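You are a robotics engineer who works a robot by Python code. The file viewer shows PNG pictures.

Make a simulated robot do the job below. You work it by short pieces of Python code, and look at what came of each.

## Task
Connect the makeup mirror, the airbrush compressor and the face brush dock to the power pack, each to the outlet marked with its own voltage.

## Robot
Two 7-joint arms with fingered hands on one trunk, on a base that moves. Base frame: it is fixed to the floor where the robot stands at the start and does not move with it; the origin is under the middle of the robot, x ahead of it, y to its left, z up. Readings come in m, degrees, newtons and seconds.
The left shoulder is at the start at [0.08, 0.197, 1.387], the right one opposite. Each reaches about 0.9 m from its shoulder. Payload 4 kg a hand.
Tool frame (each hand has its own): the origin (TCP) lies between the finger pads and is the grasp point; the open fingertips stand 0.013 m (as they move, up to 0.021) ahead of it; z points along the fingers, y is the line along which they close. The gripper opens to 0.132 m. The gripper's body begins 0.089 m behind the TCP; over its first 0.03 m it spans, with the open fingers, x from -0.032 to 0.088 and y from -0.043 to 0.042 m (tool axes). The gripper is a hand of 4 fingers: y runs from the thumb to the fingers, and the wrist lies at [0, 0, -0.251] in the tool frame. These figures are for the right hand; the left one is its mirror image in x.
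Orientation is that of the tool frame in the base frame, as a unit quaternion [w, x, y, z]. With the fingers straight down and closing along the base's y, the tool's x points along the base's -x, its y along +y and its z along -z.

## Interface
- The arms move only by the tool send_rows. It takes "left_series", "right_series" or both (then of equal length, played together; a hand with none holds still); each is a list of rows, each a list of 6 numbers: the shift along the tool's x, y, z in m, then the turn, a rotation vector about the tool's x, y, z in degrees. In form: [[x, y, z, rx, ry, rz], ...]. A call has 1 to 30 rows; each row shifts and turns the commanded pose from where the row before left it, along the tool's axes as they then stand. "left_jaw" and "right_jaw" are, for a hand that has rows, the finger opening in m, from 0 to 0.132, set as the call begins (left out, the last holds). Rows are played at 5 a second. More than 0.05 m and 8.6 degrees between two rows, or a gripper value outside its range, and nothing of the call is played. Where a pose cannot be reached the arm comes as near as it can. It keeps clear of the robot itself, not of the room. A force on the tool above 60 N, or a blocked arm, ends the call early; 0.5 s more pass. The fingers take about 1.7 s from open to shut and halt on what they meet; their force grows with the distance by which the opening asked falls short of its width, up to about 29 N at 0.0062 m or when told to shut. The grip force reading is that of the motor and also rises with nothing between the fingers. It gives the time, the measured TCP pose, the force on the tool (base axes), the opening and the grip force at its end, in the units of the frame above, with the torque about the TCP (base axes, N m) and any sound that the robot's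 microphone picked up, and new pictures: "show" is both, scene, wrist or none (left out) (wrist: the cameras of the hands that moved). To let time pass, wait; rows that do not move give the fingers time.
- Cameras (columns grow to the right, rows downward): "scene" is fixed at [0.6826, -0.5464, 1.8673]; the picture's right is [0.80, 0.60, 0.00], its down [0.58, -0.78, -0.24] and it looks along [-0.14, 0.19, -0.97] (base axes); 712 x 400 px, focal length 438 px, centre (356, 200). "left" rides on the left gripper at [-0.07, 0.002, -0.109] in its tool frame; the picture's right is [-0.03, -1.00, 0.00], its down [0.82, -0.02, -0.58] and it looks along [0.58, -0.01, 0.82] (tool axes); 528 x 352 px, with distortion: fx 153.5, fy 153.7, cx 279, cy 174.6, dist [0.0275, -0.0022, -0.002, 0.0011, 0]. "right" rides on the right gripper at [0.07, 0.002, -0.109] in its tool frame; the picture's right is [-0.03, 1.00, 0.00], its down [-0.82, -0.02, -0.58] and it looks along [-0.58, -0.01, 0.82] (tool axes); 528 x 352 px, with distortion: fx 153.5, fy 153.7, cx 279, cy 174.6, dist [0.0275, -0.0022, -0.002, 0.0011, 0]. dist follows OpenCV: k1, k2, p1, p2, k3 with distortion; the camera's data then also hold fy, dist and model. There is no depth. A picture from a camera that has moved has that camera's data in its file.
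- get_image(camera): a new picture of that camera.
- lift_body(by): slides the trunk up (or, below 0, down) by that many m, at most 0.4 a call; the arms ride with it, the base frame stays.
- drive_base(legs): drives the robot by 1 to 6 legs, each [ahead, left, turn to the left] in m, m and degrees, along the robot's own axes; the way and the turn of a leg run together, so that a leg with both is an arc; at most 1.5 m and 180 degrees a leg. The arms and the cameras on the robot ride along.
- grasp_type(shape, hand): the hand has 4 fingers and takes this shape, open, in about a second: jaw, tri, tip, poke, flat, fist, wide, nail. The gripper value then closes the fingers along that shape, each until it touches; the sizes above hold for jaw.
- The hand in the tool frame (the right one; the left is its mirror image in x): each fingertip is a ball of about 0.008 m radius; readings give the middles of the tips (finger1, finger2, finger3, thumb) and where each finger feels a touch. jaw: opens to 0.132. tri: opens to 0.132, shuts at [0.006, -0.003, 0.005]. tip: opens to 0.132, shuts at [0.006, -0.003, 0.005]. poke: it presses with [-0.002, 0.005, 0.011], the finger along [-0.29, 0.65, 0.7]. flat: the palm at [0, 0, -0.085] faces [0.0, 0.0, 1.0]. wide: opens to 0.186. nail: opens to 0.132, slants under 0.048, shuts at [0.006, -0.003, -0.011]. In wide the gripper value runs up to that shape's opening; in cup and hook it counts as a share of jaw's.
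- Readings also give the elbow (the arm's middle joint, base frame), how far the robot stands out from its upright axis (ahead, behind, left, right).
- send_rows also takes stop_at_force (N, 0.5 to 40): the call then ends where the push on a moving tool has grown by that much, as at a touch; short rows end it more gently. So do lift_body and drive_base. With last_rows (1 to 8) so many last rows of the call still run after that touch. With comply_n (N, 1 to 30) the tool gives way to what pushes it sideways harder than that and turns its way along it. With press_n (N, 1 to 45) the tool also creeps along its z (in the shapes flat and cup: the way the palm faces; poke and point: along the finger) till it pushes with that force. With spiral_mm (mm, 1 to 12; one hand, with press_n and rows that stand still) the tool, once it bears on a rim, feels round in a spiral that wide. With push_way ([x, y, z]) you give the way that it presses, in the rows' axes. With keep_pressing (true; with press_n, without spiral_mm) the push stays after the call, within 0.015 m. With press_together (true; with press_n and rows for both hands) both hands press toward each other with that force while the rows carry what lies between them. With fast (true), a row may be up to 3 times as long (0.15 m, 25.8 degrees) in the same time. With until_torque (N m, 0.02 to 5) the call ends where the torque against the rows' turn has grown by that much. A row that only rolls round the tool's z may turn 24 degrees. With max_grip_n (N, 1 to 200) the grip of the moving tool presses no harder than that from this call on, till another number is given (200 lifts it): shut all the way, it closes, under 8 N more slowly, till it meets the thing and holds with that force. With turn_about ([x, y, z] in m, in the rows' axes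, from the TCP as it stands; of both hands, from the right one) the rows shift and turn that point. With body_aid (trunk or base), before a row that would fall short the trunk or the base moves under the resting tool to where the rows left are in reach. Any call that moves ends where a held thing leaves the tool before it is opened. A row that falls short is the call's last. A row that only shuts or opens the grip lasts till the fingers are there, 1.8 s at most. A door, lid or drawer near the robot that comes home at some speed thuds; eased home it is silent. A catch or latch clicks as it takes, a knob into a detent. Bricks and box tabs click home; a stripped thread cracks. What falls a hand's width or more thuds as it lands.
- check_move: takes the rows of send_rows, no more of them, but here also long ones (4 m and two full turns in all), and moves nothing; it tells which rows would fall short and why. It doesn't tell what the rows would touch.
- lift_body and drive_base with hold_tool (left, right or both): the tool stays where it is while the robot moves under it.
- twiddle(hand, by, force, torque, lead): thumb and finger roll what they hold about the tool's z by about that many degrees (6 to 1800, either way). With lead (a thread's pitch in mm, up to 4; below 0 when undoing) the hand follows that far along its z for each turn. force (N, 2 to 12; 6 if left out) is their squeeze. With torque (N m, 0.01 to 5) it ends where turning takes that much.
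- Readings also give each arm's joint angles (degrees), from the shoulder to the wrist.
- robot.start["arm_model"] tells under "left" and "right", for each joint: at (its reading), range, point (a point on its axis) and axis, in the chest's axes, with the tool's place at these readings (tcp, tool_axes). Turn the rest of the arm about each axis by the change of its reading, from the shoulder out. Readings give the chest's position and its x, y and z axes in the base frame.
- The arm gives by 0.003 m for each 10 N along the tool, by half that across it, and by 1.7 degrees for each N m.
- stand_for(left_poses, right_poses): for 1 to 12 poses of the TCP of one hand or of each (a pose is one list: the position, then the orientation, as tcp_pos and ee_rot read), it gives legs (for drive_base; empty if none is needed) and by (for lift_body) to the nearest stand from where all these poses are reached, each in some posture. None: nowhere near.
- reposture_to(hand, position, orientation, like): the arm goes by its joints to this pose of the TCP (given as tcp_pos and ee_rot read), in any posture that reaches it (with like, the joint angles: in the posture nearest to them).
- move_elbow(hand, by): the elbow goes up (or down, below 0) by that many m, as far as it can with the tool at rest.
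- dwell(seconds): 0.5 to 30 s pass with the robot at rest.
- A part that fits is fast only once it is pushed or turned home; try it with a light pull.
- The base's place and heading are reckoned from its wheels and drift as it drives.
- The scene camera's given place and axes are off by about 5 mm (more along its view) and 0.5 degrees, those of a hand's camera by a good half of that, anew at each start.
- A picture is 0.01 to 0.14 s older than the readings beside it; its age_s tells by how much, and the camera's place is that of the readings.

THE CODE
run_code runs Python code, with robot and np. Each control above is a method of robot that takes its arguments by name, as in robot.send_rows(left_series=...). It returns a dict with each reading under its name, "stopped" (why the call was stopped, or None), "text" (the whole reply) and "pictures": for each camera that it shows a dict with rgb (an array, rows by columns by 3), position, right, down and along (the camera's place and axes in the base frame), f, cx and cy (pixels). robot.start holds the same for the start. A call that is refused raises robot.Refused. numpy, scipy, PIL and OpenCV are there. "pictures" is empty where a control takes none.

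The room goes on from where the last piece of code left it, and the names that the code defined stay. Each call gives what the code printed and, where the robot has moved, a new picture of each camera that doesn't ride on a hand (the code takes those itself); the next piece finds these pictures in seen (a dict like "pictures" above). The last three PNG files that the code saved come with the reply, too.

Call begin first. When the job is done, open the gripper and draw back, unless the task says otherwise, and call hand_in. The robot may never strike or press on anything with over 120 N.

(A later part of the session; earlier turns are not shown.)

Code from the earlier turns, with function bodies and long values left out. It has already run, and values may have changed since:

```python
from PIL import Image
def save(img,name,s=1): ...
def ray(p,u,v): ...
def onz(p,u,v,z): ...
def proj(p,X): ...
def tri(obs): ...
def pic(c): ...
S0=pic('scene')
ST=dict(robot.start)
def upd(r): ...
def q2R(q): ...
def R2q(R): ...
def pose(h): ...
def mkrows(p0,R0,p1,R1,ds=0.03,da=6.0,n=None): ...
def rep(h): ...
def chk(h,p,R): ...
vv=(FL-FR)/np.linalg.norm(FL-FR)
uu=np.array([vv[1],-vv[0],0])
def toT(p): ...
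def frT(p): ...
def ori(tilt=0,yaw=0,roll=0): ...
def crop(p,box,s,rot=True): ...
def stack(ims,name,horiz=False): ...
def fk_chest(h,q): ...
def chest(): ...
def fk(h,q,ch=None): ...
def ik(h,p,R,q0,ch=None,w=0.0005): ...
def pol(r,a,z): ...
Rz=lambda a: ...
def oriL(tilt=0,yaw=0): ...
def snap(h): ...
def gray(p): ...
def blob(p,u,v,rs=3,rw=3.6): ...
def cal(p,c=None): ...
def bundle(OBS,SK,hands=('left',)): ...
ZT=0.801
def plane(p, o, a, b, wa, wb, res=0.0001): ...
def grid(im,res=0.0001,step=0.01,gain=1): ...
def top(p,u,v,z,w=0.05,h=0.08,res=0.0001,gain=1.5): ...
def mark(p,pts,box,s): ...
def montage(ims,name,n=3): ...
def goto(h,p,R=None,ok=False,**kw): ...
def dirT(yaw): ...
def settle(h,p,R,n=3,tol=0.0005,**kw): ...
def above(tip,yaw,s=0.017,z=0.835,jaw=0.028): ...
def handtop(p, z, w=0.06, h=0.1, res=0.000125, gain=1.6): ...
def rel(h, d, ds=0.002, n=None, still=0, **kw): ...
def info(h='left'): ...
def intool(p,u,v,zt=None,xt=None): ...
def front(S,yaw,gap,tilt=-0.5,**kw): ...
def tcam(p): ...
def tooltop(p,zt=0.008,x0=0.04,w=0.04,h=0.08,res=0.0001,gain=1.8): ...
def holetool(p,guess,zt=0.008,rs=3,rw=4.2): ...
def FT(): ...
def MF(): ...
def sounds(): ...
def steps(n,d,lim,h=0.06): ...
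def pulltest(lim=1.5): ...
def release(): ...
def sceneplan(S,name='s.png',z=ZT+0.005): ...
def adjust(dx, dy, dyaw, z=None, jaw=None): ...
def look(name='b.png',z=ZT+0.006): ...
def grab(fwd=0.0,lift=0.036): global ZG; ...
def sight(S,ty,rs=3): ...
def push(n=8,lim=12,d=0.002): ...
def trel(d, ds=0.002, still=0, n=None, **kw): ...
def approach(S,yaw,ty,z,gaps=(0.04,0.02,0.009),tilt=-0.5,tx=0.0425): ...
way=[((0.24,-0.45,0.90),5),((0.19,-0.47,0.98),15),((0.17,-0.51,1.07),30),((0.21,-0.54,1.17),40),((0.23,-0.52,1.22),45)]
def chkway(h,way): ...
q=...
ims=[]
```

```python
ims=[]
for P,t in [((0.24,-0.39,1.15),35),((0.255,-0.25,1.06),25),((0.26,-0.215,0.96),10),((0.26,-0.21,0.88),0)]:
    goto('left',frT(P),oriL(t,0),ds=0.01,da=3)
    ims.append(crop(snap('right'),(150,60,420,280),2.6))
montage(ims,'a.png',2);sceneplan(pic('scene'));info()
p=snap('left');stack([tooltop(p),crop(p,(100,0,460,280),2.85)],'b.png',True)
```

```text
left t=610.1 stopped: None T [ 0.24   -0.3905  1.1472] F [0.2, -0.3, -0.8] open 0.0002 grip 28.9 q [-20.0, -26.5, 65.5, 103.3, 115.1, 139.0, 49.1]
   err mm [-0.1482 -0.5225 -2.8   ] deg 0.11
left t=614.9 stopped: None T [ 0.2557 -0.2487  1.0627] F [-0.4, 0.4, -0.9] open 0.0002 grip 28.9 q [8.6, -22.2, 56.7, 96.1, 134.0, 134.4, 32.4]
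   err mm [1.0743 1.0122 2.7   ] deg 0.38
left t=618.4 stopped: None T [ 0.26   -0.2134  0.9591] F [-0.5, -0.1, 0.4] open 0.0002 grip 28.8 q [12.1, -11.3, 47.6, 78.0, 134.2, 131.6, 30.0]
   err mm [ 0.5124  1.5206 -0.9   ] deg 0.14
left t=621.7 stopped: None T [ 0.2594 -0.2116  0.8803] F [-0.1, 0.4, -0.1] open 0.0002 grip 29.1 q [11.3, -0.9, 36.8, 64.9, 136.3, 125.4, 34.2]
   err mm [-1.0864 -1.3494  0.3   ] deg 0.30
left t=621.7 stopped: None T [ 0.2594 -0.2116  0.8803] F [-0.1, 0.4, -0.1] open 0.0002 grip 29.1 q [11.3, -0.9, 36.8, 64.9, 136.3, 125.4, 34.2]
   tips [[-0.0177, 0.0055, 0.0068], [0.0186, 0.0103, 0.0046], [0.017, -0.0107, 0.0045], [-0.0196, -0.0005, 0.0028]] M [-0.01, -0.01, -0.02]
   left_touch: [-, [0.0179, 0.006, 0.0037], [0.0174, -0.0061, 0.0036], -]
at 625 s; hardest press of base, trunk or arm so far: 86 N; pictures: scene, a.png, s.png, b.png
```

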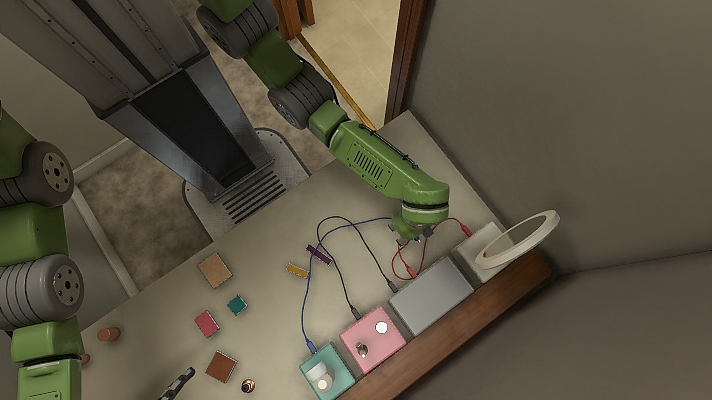

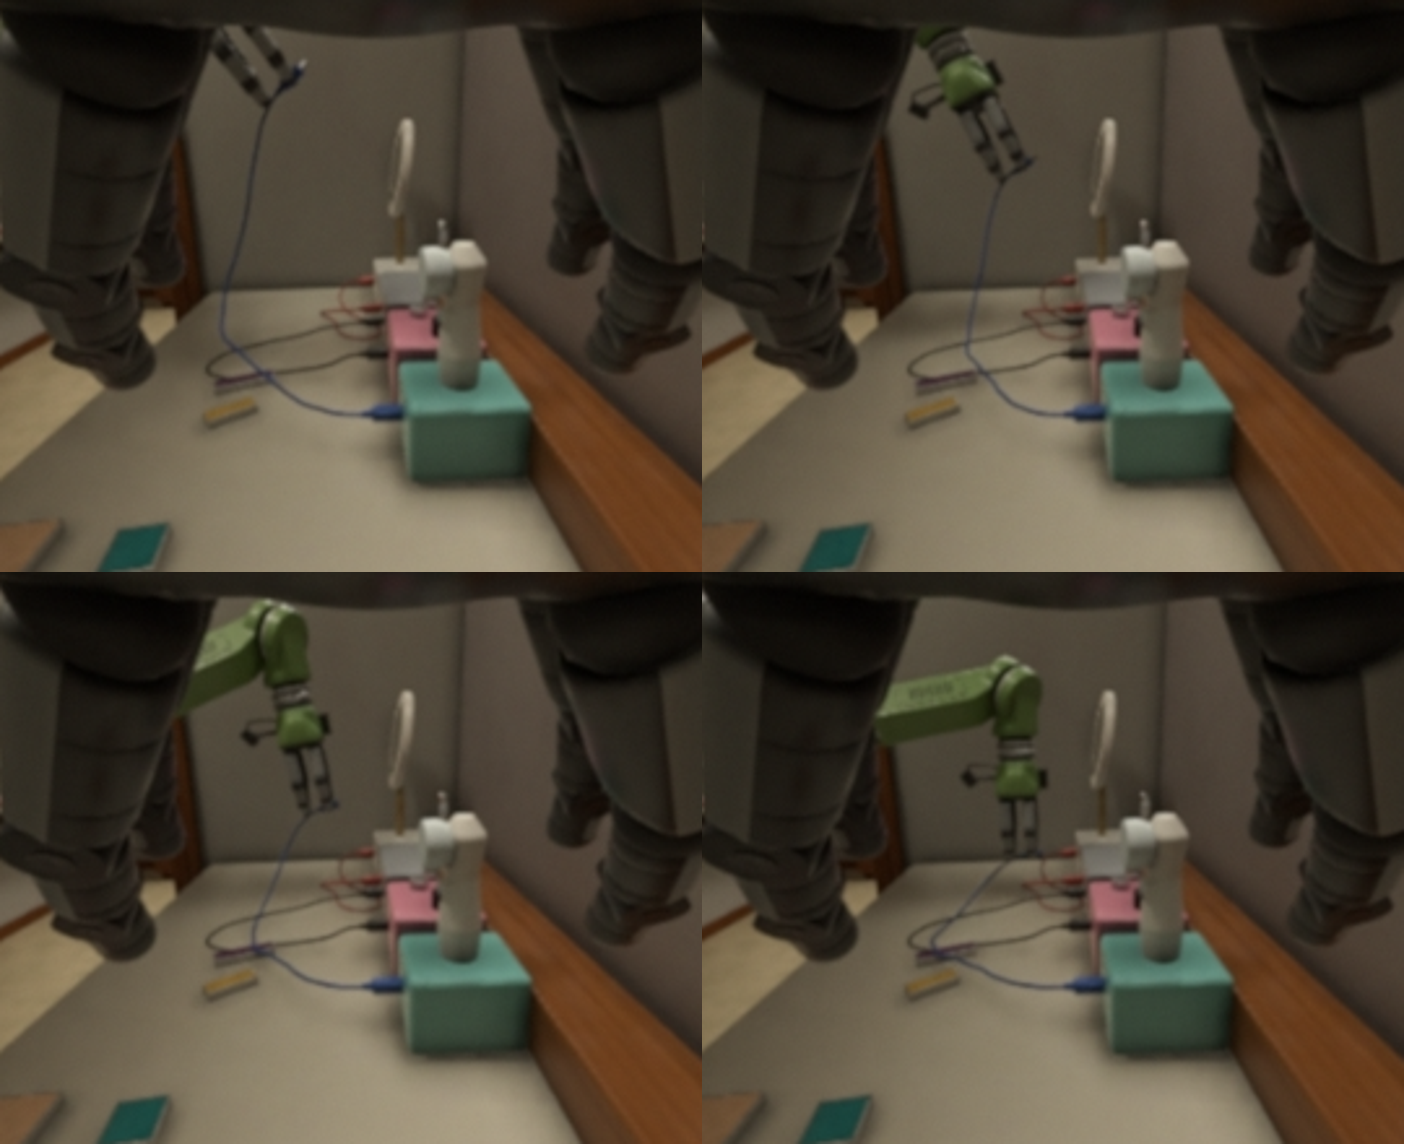

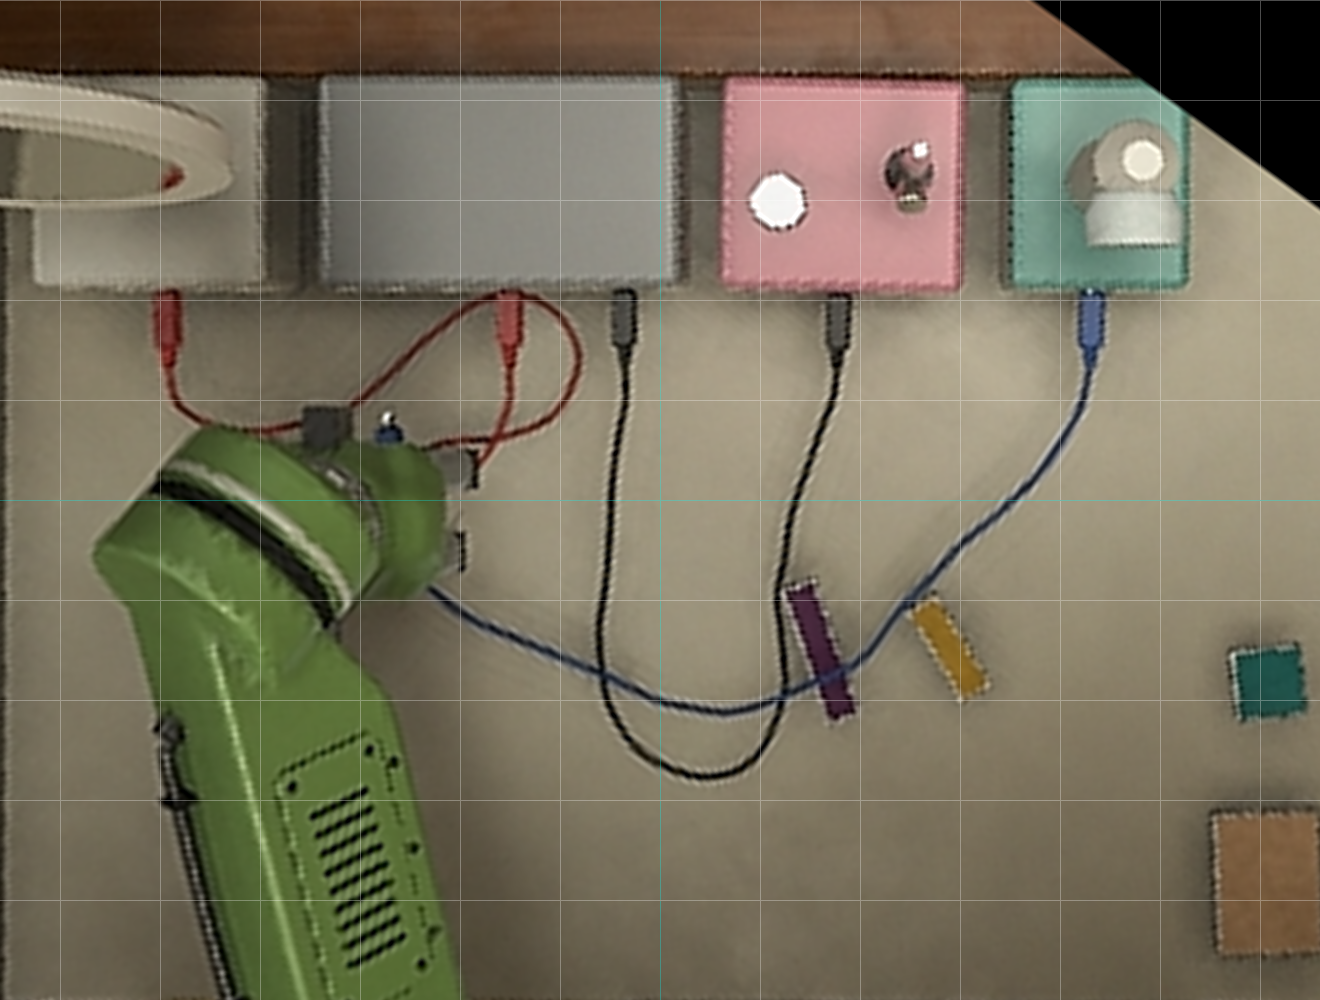

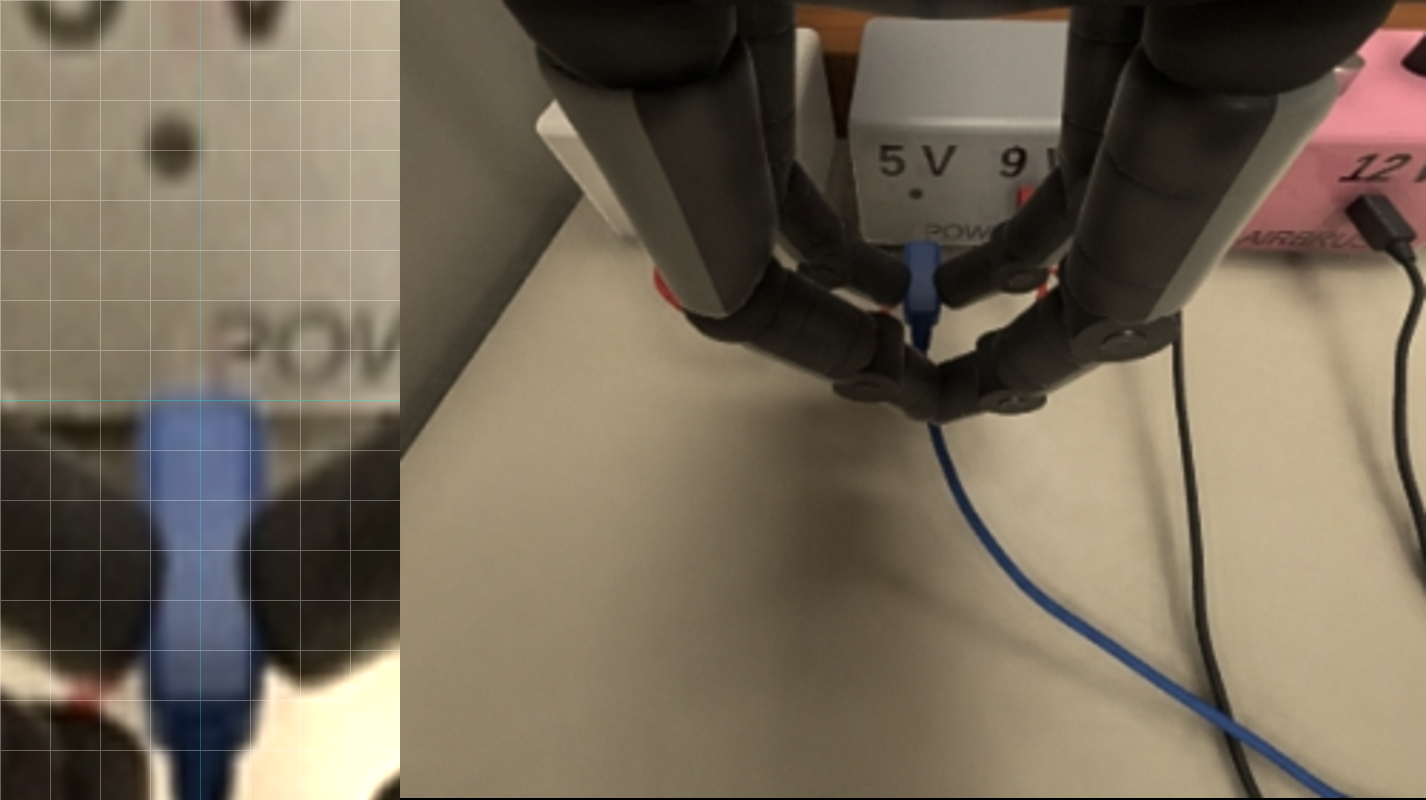

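```python
goto('left',frT([0.28,-0.208,0.87]),oriL(-0.5,0),ds=0.006)
S_,hT=approach(frT([0.361,-0.2078,0.8430]),-0.3,0.0002,0.8505,gaps=(0.028,0.018,0.011),tx=0.045)
```

```text
left t=628.5 stopped: None T [ 0.2818 -0.2078  0.8706] F [-0.3, 0.2, -0.4] open 0.0002 grip 29.1 q [11.0, 5.6, 32.6, 59.6, 138.2, 121.5, 36.8]
   err mm [ 1.7338 -0.3621  0.6   ] deg 0.21
left t=630.8 stopped: None T [ 0.2881 -0.2074  0.8484] F [0.8, -1.1, -0.8] open 0.0002 grip 28.8 q [10.9, 8.5, 28.6, 57.2, 141.2, 116.1, 39.4]
tcp [ 0.2881 -0.2074  0.8484] hole in tool [0.0746 0.0007 0.008 ] -> [ 0.3626 -0.2086  0.8399] lateral err mm 0.49
left t=633.5 stopped: None T [ 0.2986 -0.2083  0.8508] F [0.6, -0.2, -0.4] open 0.0002 grip 29.1 q [10.5, 11.3, 27.3, 55.0, 141.7, 115.3, 40.3]
tcp [ 0.2986 -0.2083  0.8508] hole in tool [ 0.0603 -0.0006  0.008 ] -> [ 0.3589 -0.2081  0.8424] lateral err mm -0.77
left t=636.0 stopped: None T [ 0.3041 -0.2068  0.8509] F [-0.7, 0.2, 0.0] open 0.0002 grip 29.5 q [10.5, 12.5, 26.7, 54.1, 141.9, 114.8, 40.5]
tcp [ 0.3041 -0.2068  0.8509] hole in tool [0.055  0.0007 0.008 ] -> [ 0.3591 -0.2079  0.8426] lateral err mm 0.52
at 637 s; hardest press of base, trunk or arm so far: 86 N; pictures: scene, a.png
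```

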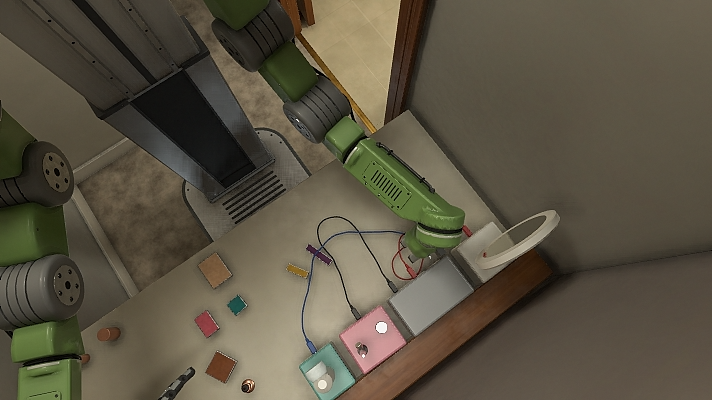

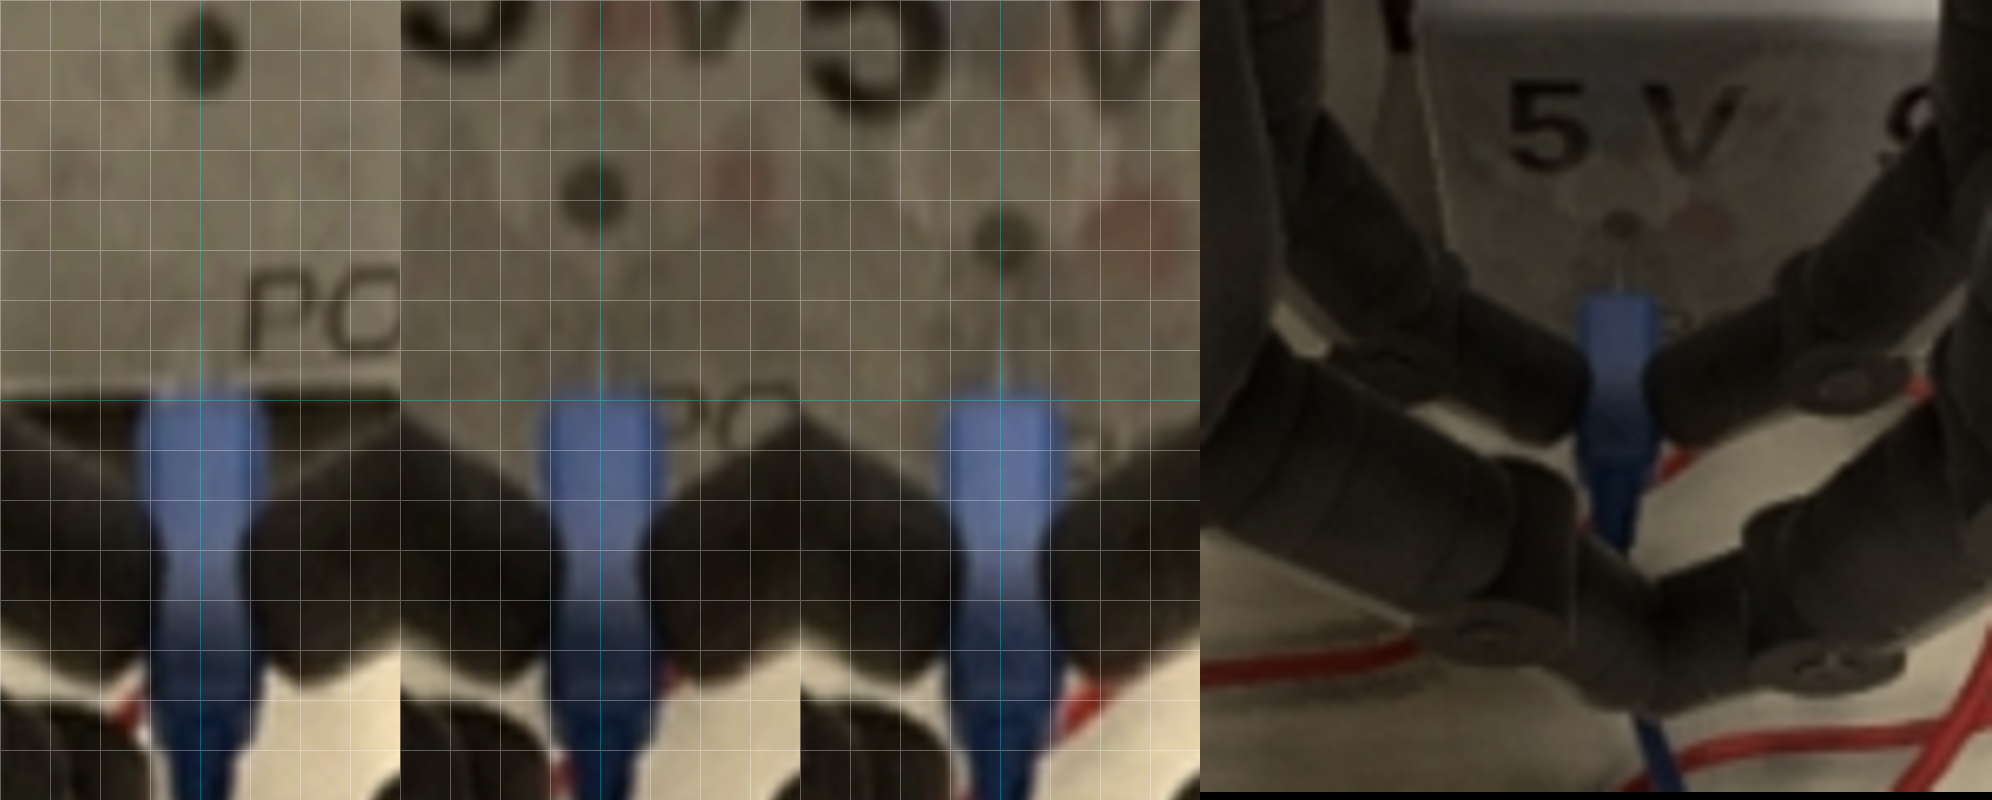

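```python
trel([0.003,0.0003,0.0008],ds=0.001,still=3);f,hT=sight(S_,0.0002,rs=2);a=tooltop(f,h=0.06,w=0.03)
trel([0.001,float(np.clip(hT[1]-0.0002,-0.0006,0.0006)),0],still=3)
steps(6,[0.0018,0,0],1.5);stack([a,Image.open('a.png')],'a.png',True)
```

```text
tcp [ 0.3054 -0.2072  0.85  ] hole in tool [0.0536 0.     0.008 ] -> [ 0.3589 -0.2076  0.8417] lateral err mm -0.17
[ 0.3098 -0.2086  0.8505] [-0.2292 -0.2712 -0.03  ] [0.02, -0.02, -0.03] [] None
[ 0.3099 -0.2077  0.8503] [ 0.1763 -0.2276 -0.01  ] [0.02, 0.02, -0.03] [] None
[ 0.313  -0.2074  0.8514] [ 0.0567 -0.0136 -0.28  ] [0.01, 0.0, 0.01] [] None
[ 0.3148 -0.2082  0.8505] [-0.235  -0.0529  0.19  ] [-0.03, -0.02, -0.02] [] None
[ 0.3168 -0.2066  0.8501] [-1.0178  0.0366 -0.87  ] [0.03, 0.05, 0.02] [] None
[ 0.3163 -0.2078  0.8502] [-2.3643  0.0852 -1.66  ] [0.03, 0.1, 0.03] [] None
at 655 s; hardest press of base, trunk or arm so far: 86 N; pictures: scene
```

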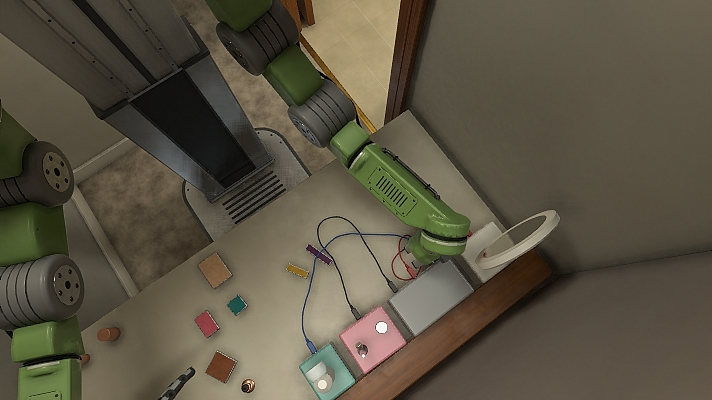

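```python
trel([0,0,0.0008],still=4);print(toT(pose('left')[0]),MF());a=tooltop(snap('left'),h=0.06,w=0.03)
push(2,lim=6);stack([a,Image.open('a.png')],'b.png',True)
```

```text
[ 0.3166 -0.2078  0.8497] [-2.941   0.3861 -1.55  ]
[ 0.3182 -0.2071  0.849 ] [-4.2948  0.5582 -0.93  ] [0.02, 0.07, 0.01] [] None
[ 0.3213 -0.2083  0.8492] [-7.0969  0.2019 -0.94  ] [0.02, 0.08, 0.02] [] None
at 659 s; hardest press of base, trunk or arm so far: 86 N; pictures: scene, a.png, b.png
```

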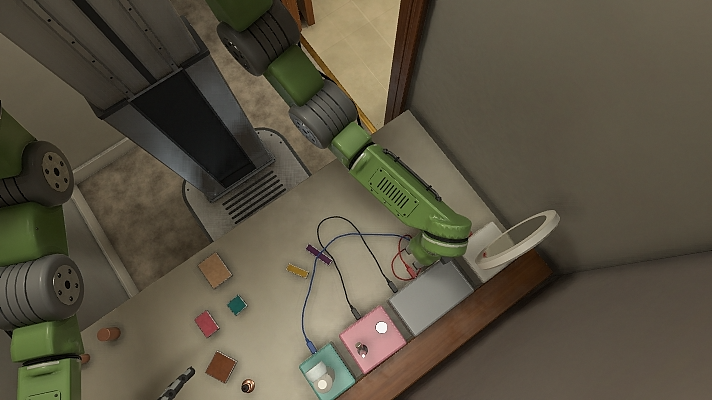

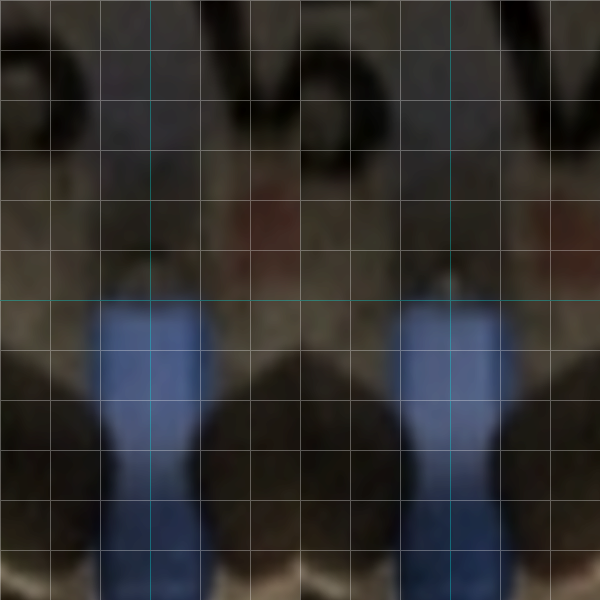

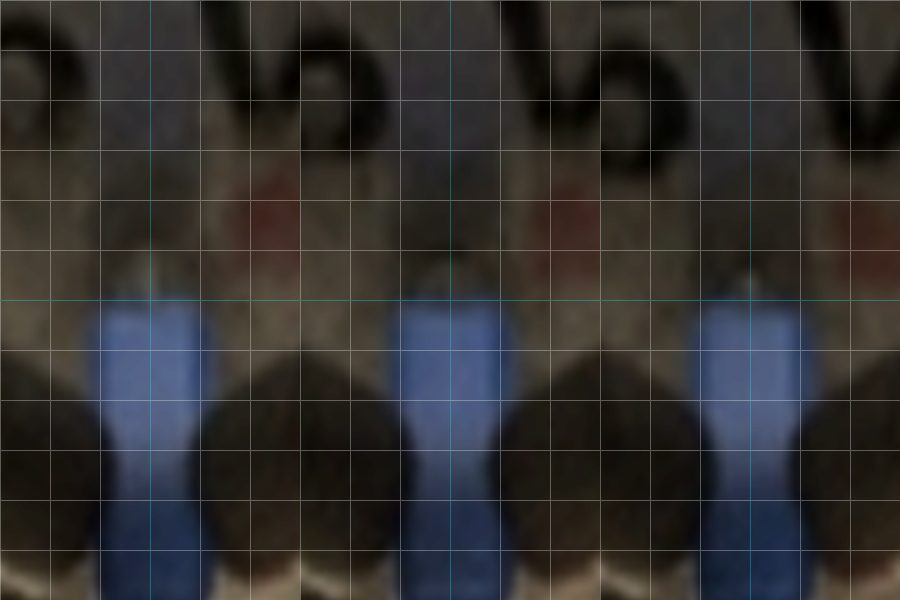

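```python
push(6,lim=12.5)
```

```text
[ 0.3207 -0.2081  0.8483] [-8.292   1.1366 -0.26  ] [0.04, 0.04, 0.04] [] None
[ 0.3214 -0.207   0.8483] [-9.958   0.2672  0.66  ] [0.03, 0.03, -0.01] [] None
[ 0.3229 -0.2071  0.8485] [-13.7187   0.2595   1.7   ] [0.02, 0.05, 0.01] [] None
at 663 s; hardest press of base, trunk or arm so far: 86 N; pictures: scene, a.png
```

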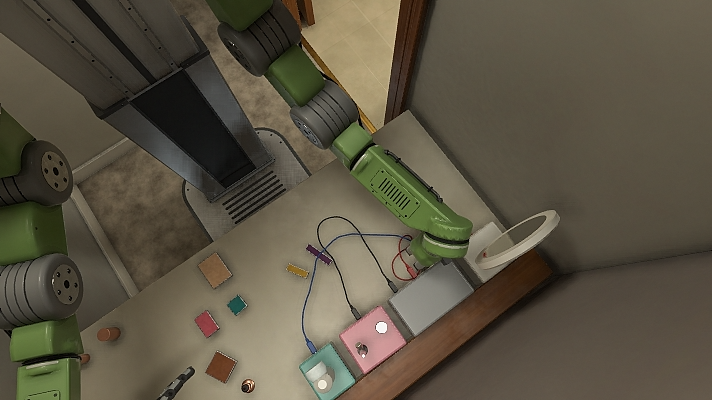

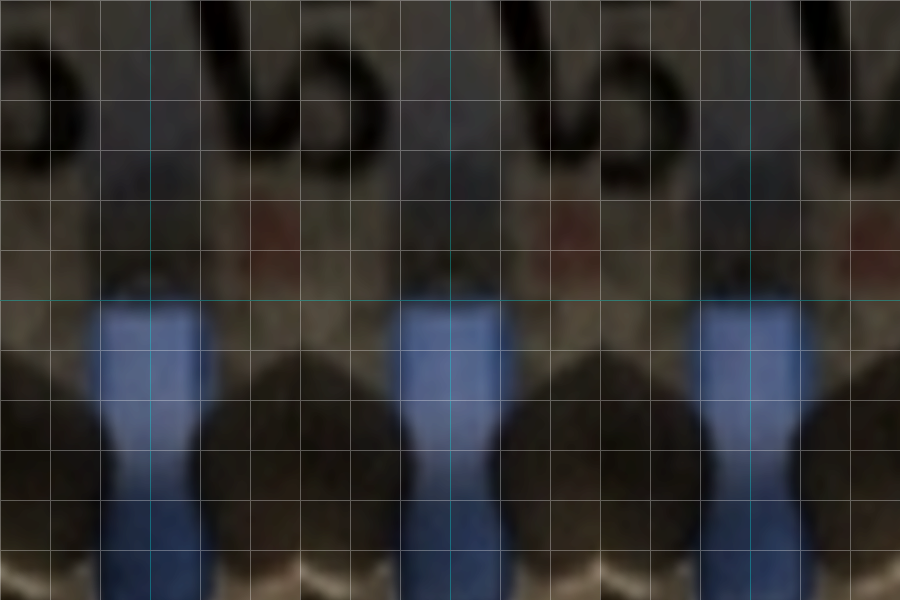

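```python
trel([0,0,-0.0005],still=4);print(toT(pose('left')[0]),MF(),sounds())
push(4,lim=17,d=0.001)
```

```text
[ 0.3266 -0.207   0.8482] [-8.9737  1.0377  0.57  ] ['heard: snap']
[ 0.3269 -0.207   0.8483] [-10.7477   0.1449   0.69  ] [0.04, 0.1, 0.01] [] None
[ 0.3269 -0.207   0.8483] [-11.4452  -0.5041   1.62  ] [0.0, 0.06, 0.03] [] None
[ 0.3268 -0.207   0.8484] [-13.7853  -0.6628   2.53  ] [0.04, 0.05, 0.01] [] None
[ 0.3265 -0.2072  0.8491] [-15.4588   0.2264   2.07  ] [0.01, 0.09, 0.02] [] None
at 670 s; hardest press of base, trunk or arm so far: 86 N; pictures: scene, a.png
```

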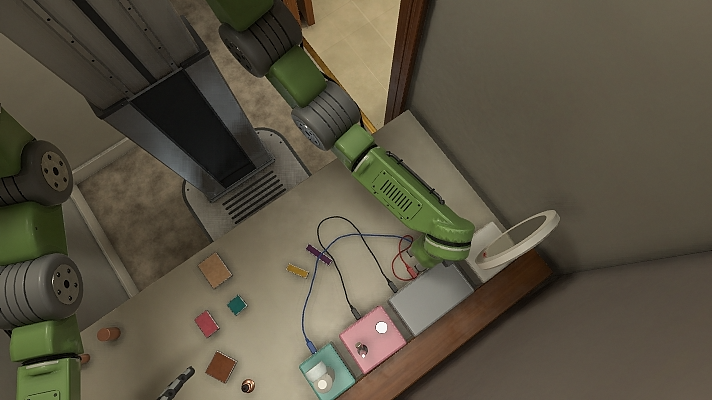

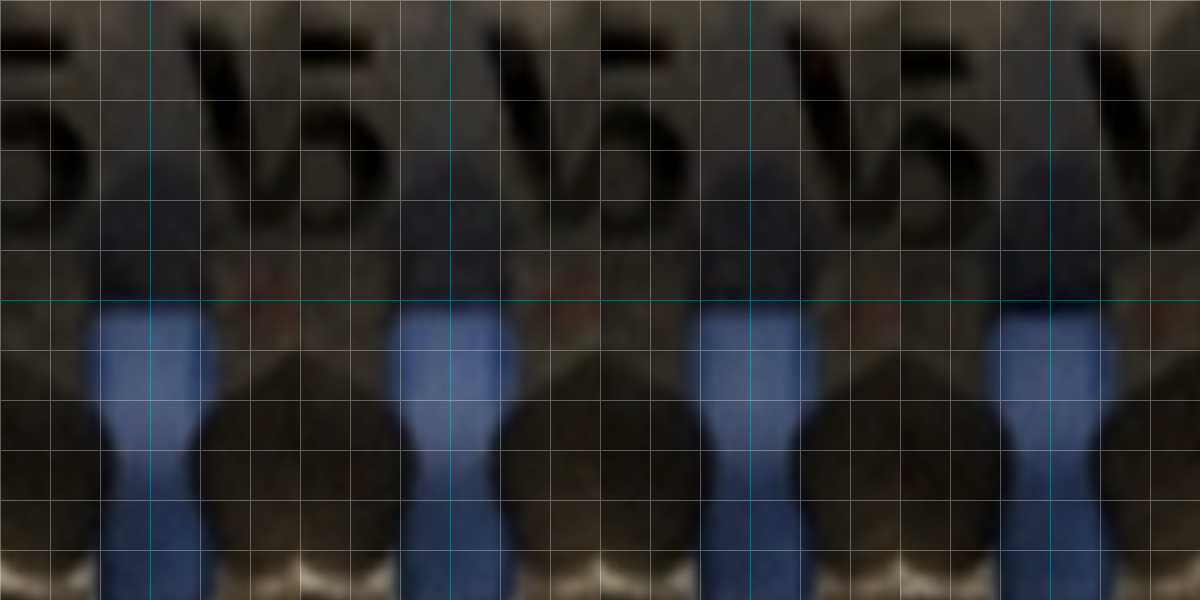

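```python
pulltest()
release();Image.open('a.png').save('c.png')
ims=[]
for (u,v) in [(0.27,-0.14),(0.28,-0.265),(0.28,-0.42),(0.27,-0.53)]:
    goto('left',frT([u,v,0.895]),oriL(12,0),ds=0.015,jaw=0.12 if v<-0.2 else 0.09,quiet=True)
    ims.append(crop(snap('left'),(190,100,370,240),4.3))
montage(ims,'b.png',2)
```

```text
[ 0.3264 -0.2071  0.8495] [-11.6927   0.1834   0.25  ] []
[ 0.3262 -0.2072  0.8494] [-8.8822  0.1126  0.54  ] []
[ 0.3269 -0.2081  0.8505] [-2.7282 -0.6581 -0.85  ] []
[ 0.3268 -0.2083  0.8505] [-0.0638  0.3364 -1.21  ] []
[ 0.3265 -0.2082  0.8504] [ 2.2204  0.3727 -0.99  ] []
[ 0.6836  0.0261 -0.36  ] [] 0.0252
None [ 0.1254 -0.0654 -0.8   ] []
None [-0.3162  0.0055  0.8   ] []
at 691 s; hardest press of base, trunk or arm so far: 86 N; pictures: scene, a.png, c.png, b.png
```

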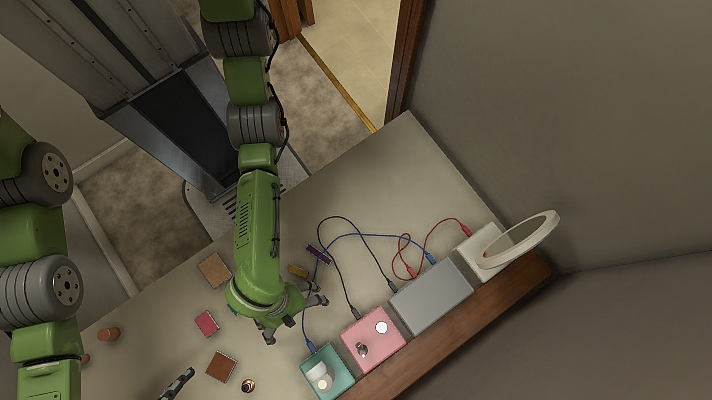

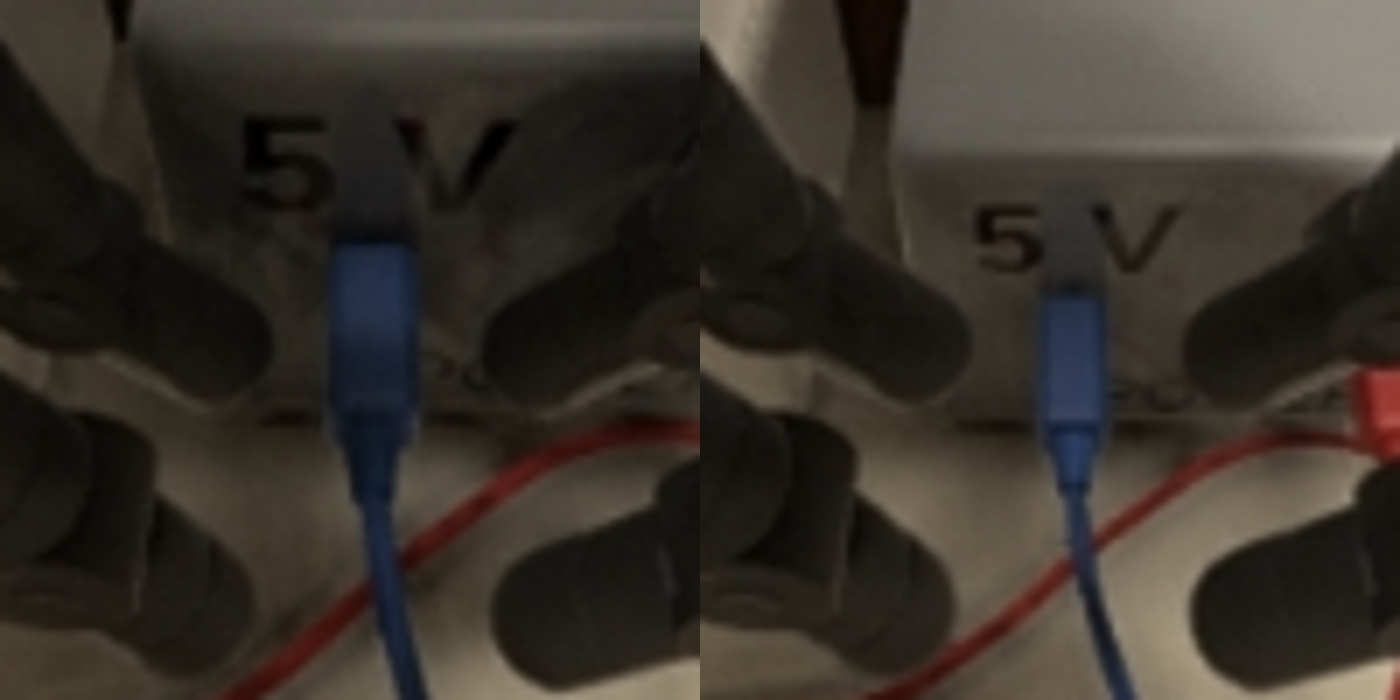

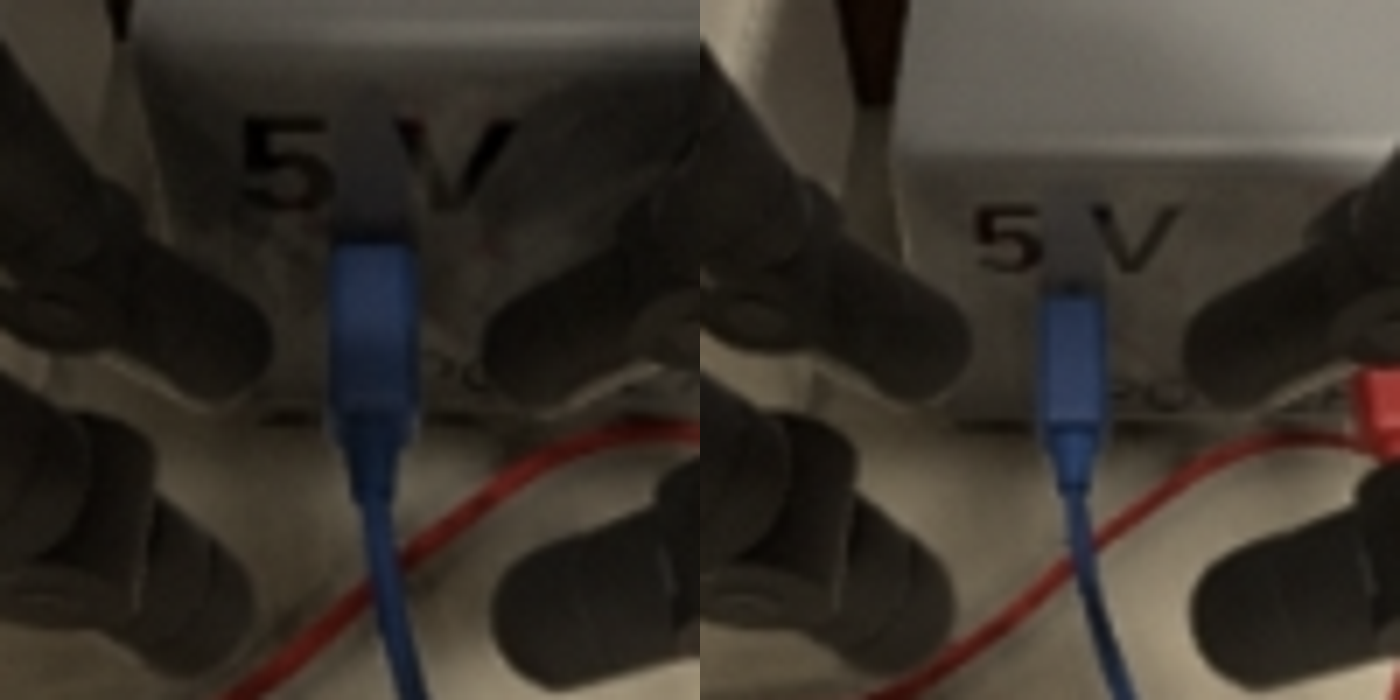

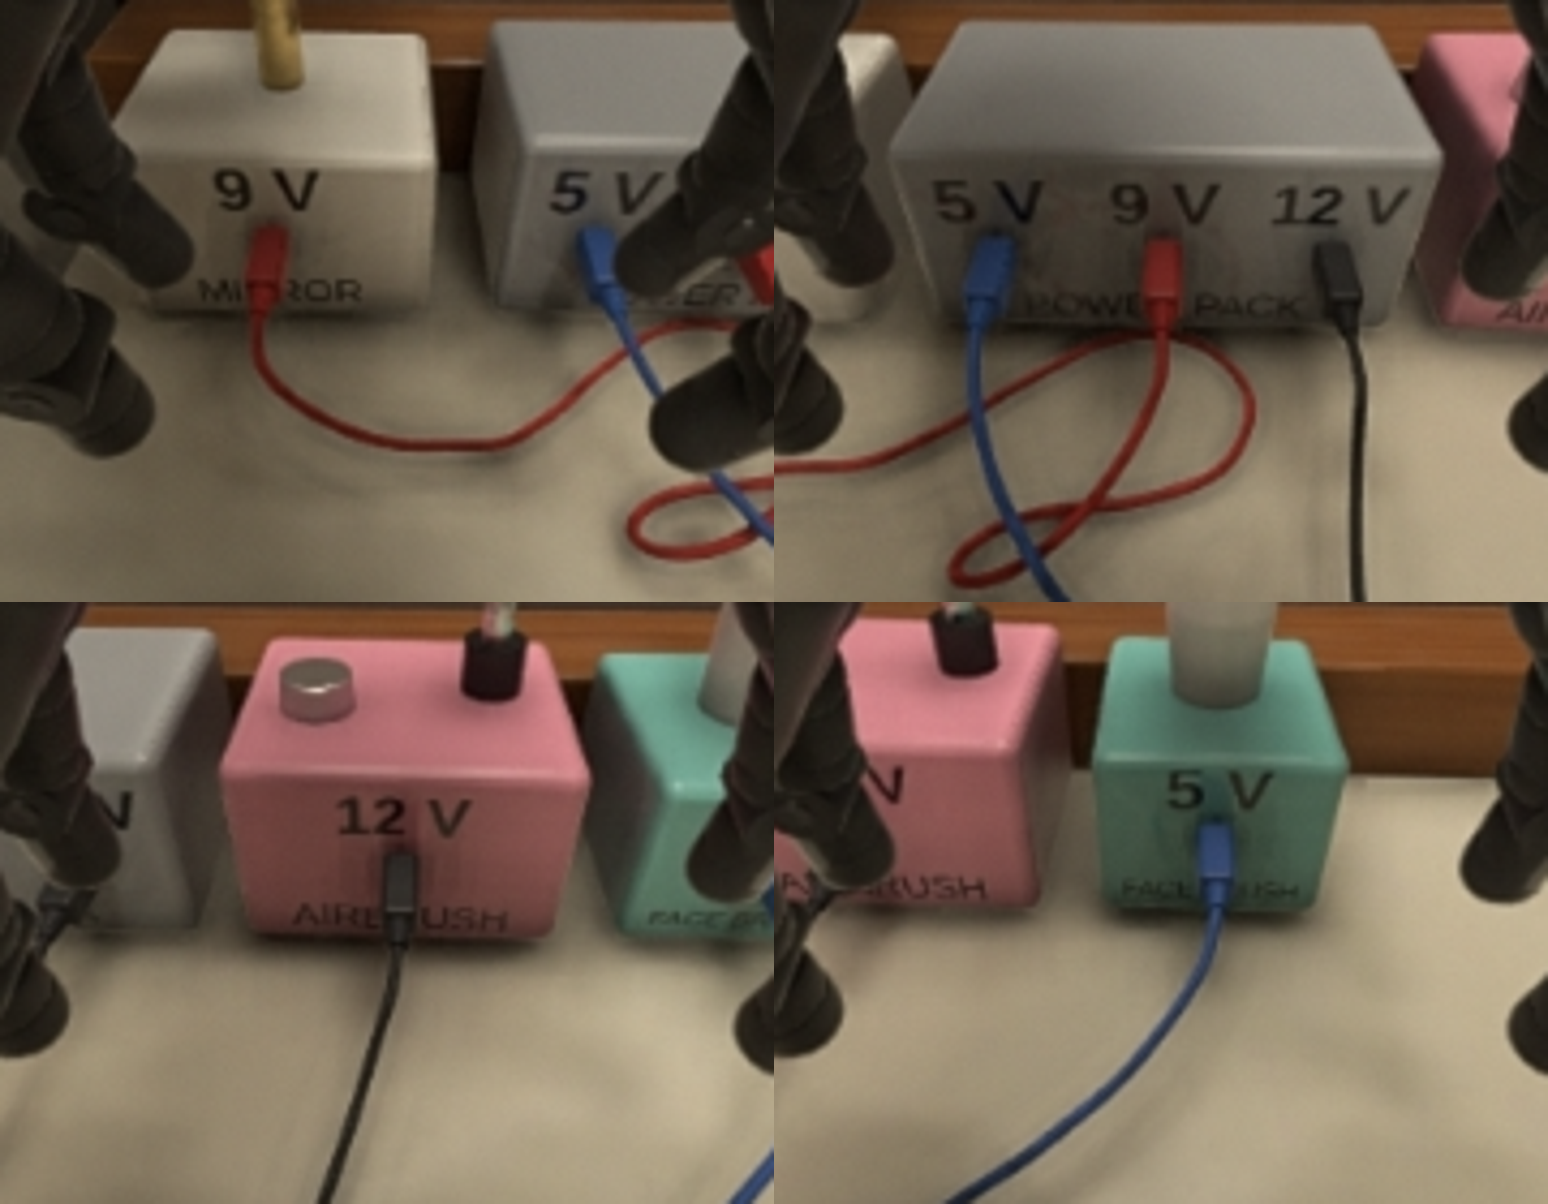

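```python
goto('left',frT([0.22,-0.36,0.98]),oriL(8,0),ds=0.015,jaw=0.132)
r=upd(robot.drive_base(legs=[[-0.18,0,0]]));print(r['stopped'],toT(ST['robot x, y, heading'][:2]+[0]));rep('left');rep('right')
upd(robot.dwell(seconds=3));print(sounds())
S3=pic('scene')
def plan(S): return grid(plane(S,frT([0.25,-0.52,ZT+0.005]),-vv,uu,1.1,0.5,0.0008),0.0008,0.1)
stack([plan(S0),plan(S3)],'a.png');sceneplan(S3)
```

```text
left t=693.9 stopped: None T [ 0.2199 -0.3598  0.9791] F [0.2, -1.1, -0.1] open 0.1317 grip 0.0 q [-10.1, -19.0, 51.4, 85.3, 124.7, 140.7, 44.4]
   err mm [-0.0609  0.2618 -0.9   ] deg 0.51
None [-0.4223 -0.5002  0.    ]
left t=696.0 stopped: None T [ 0.0406 -0.3623  0.9796] F [-0.1, 0.0, -0.2] open 0.1317 grip 0.0 q [-10.5, -19.0, 52.6, 84.4, 123.2, 142.1, 43.6]
right t=696.0 stopped: None T [ 0.1518 -0.7417  1.0198] F [-0.1, 0.0, -0.3] open 0.1315 grip 0.1 q [23.5, 19.1, 50.4, 27.2, 163.7, 141.6, -68.6]
[]
at 699 s; hardest press of base, trunk or arm so far: 86 N; pictures: scene, a.png, s.png
```

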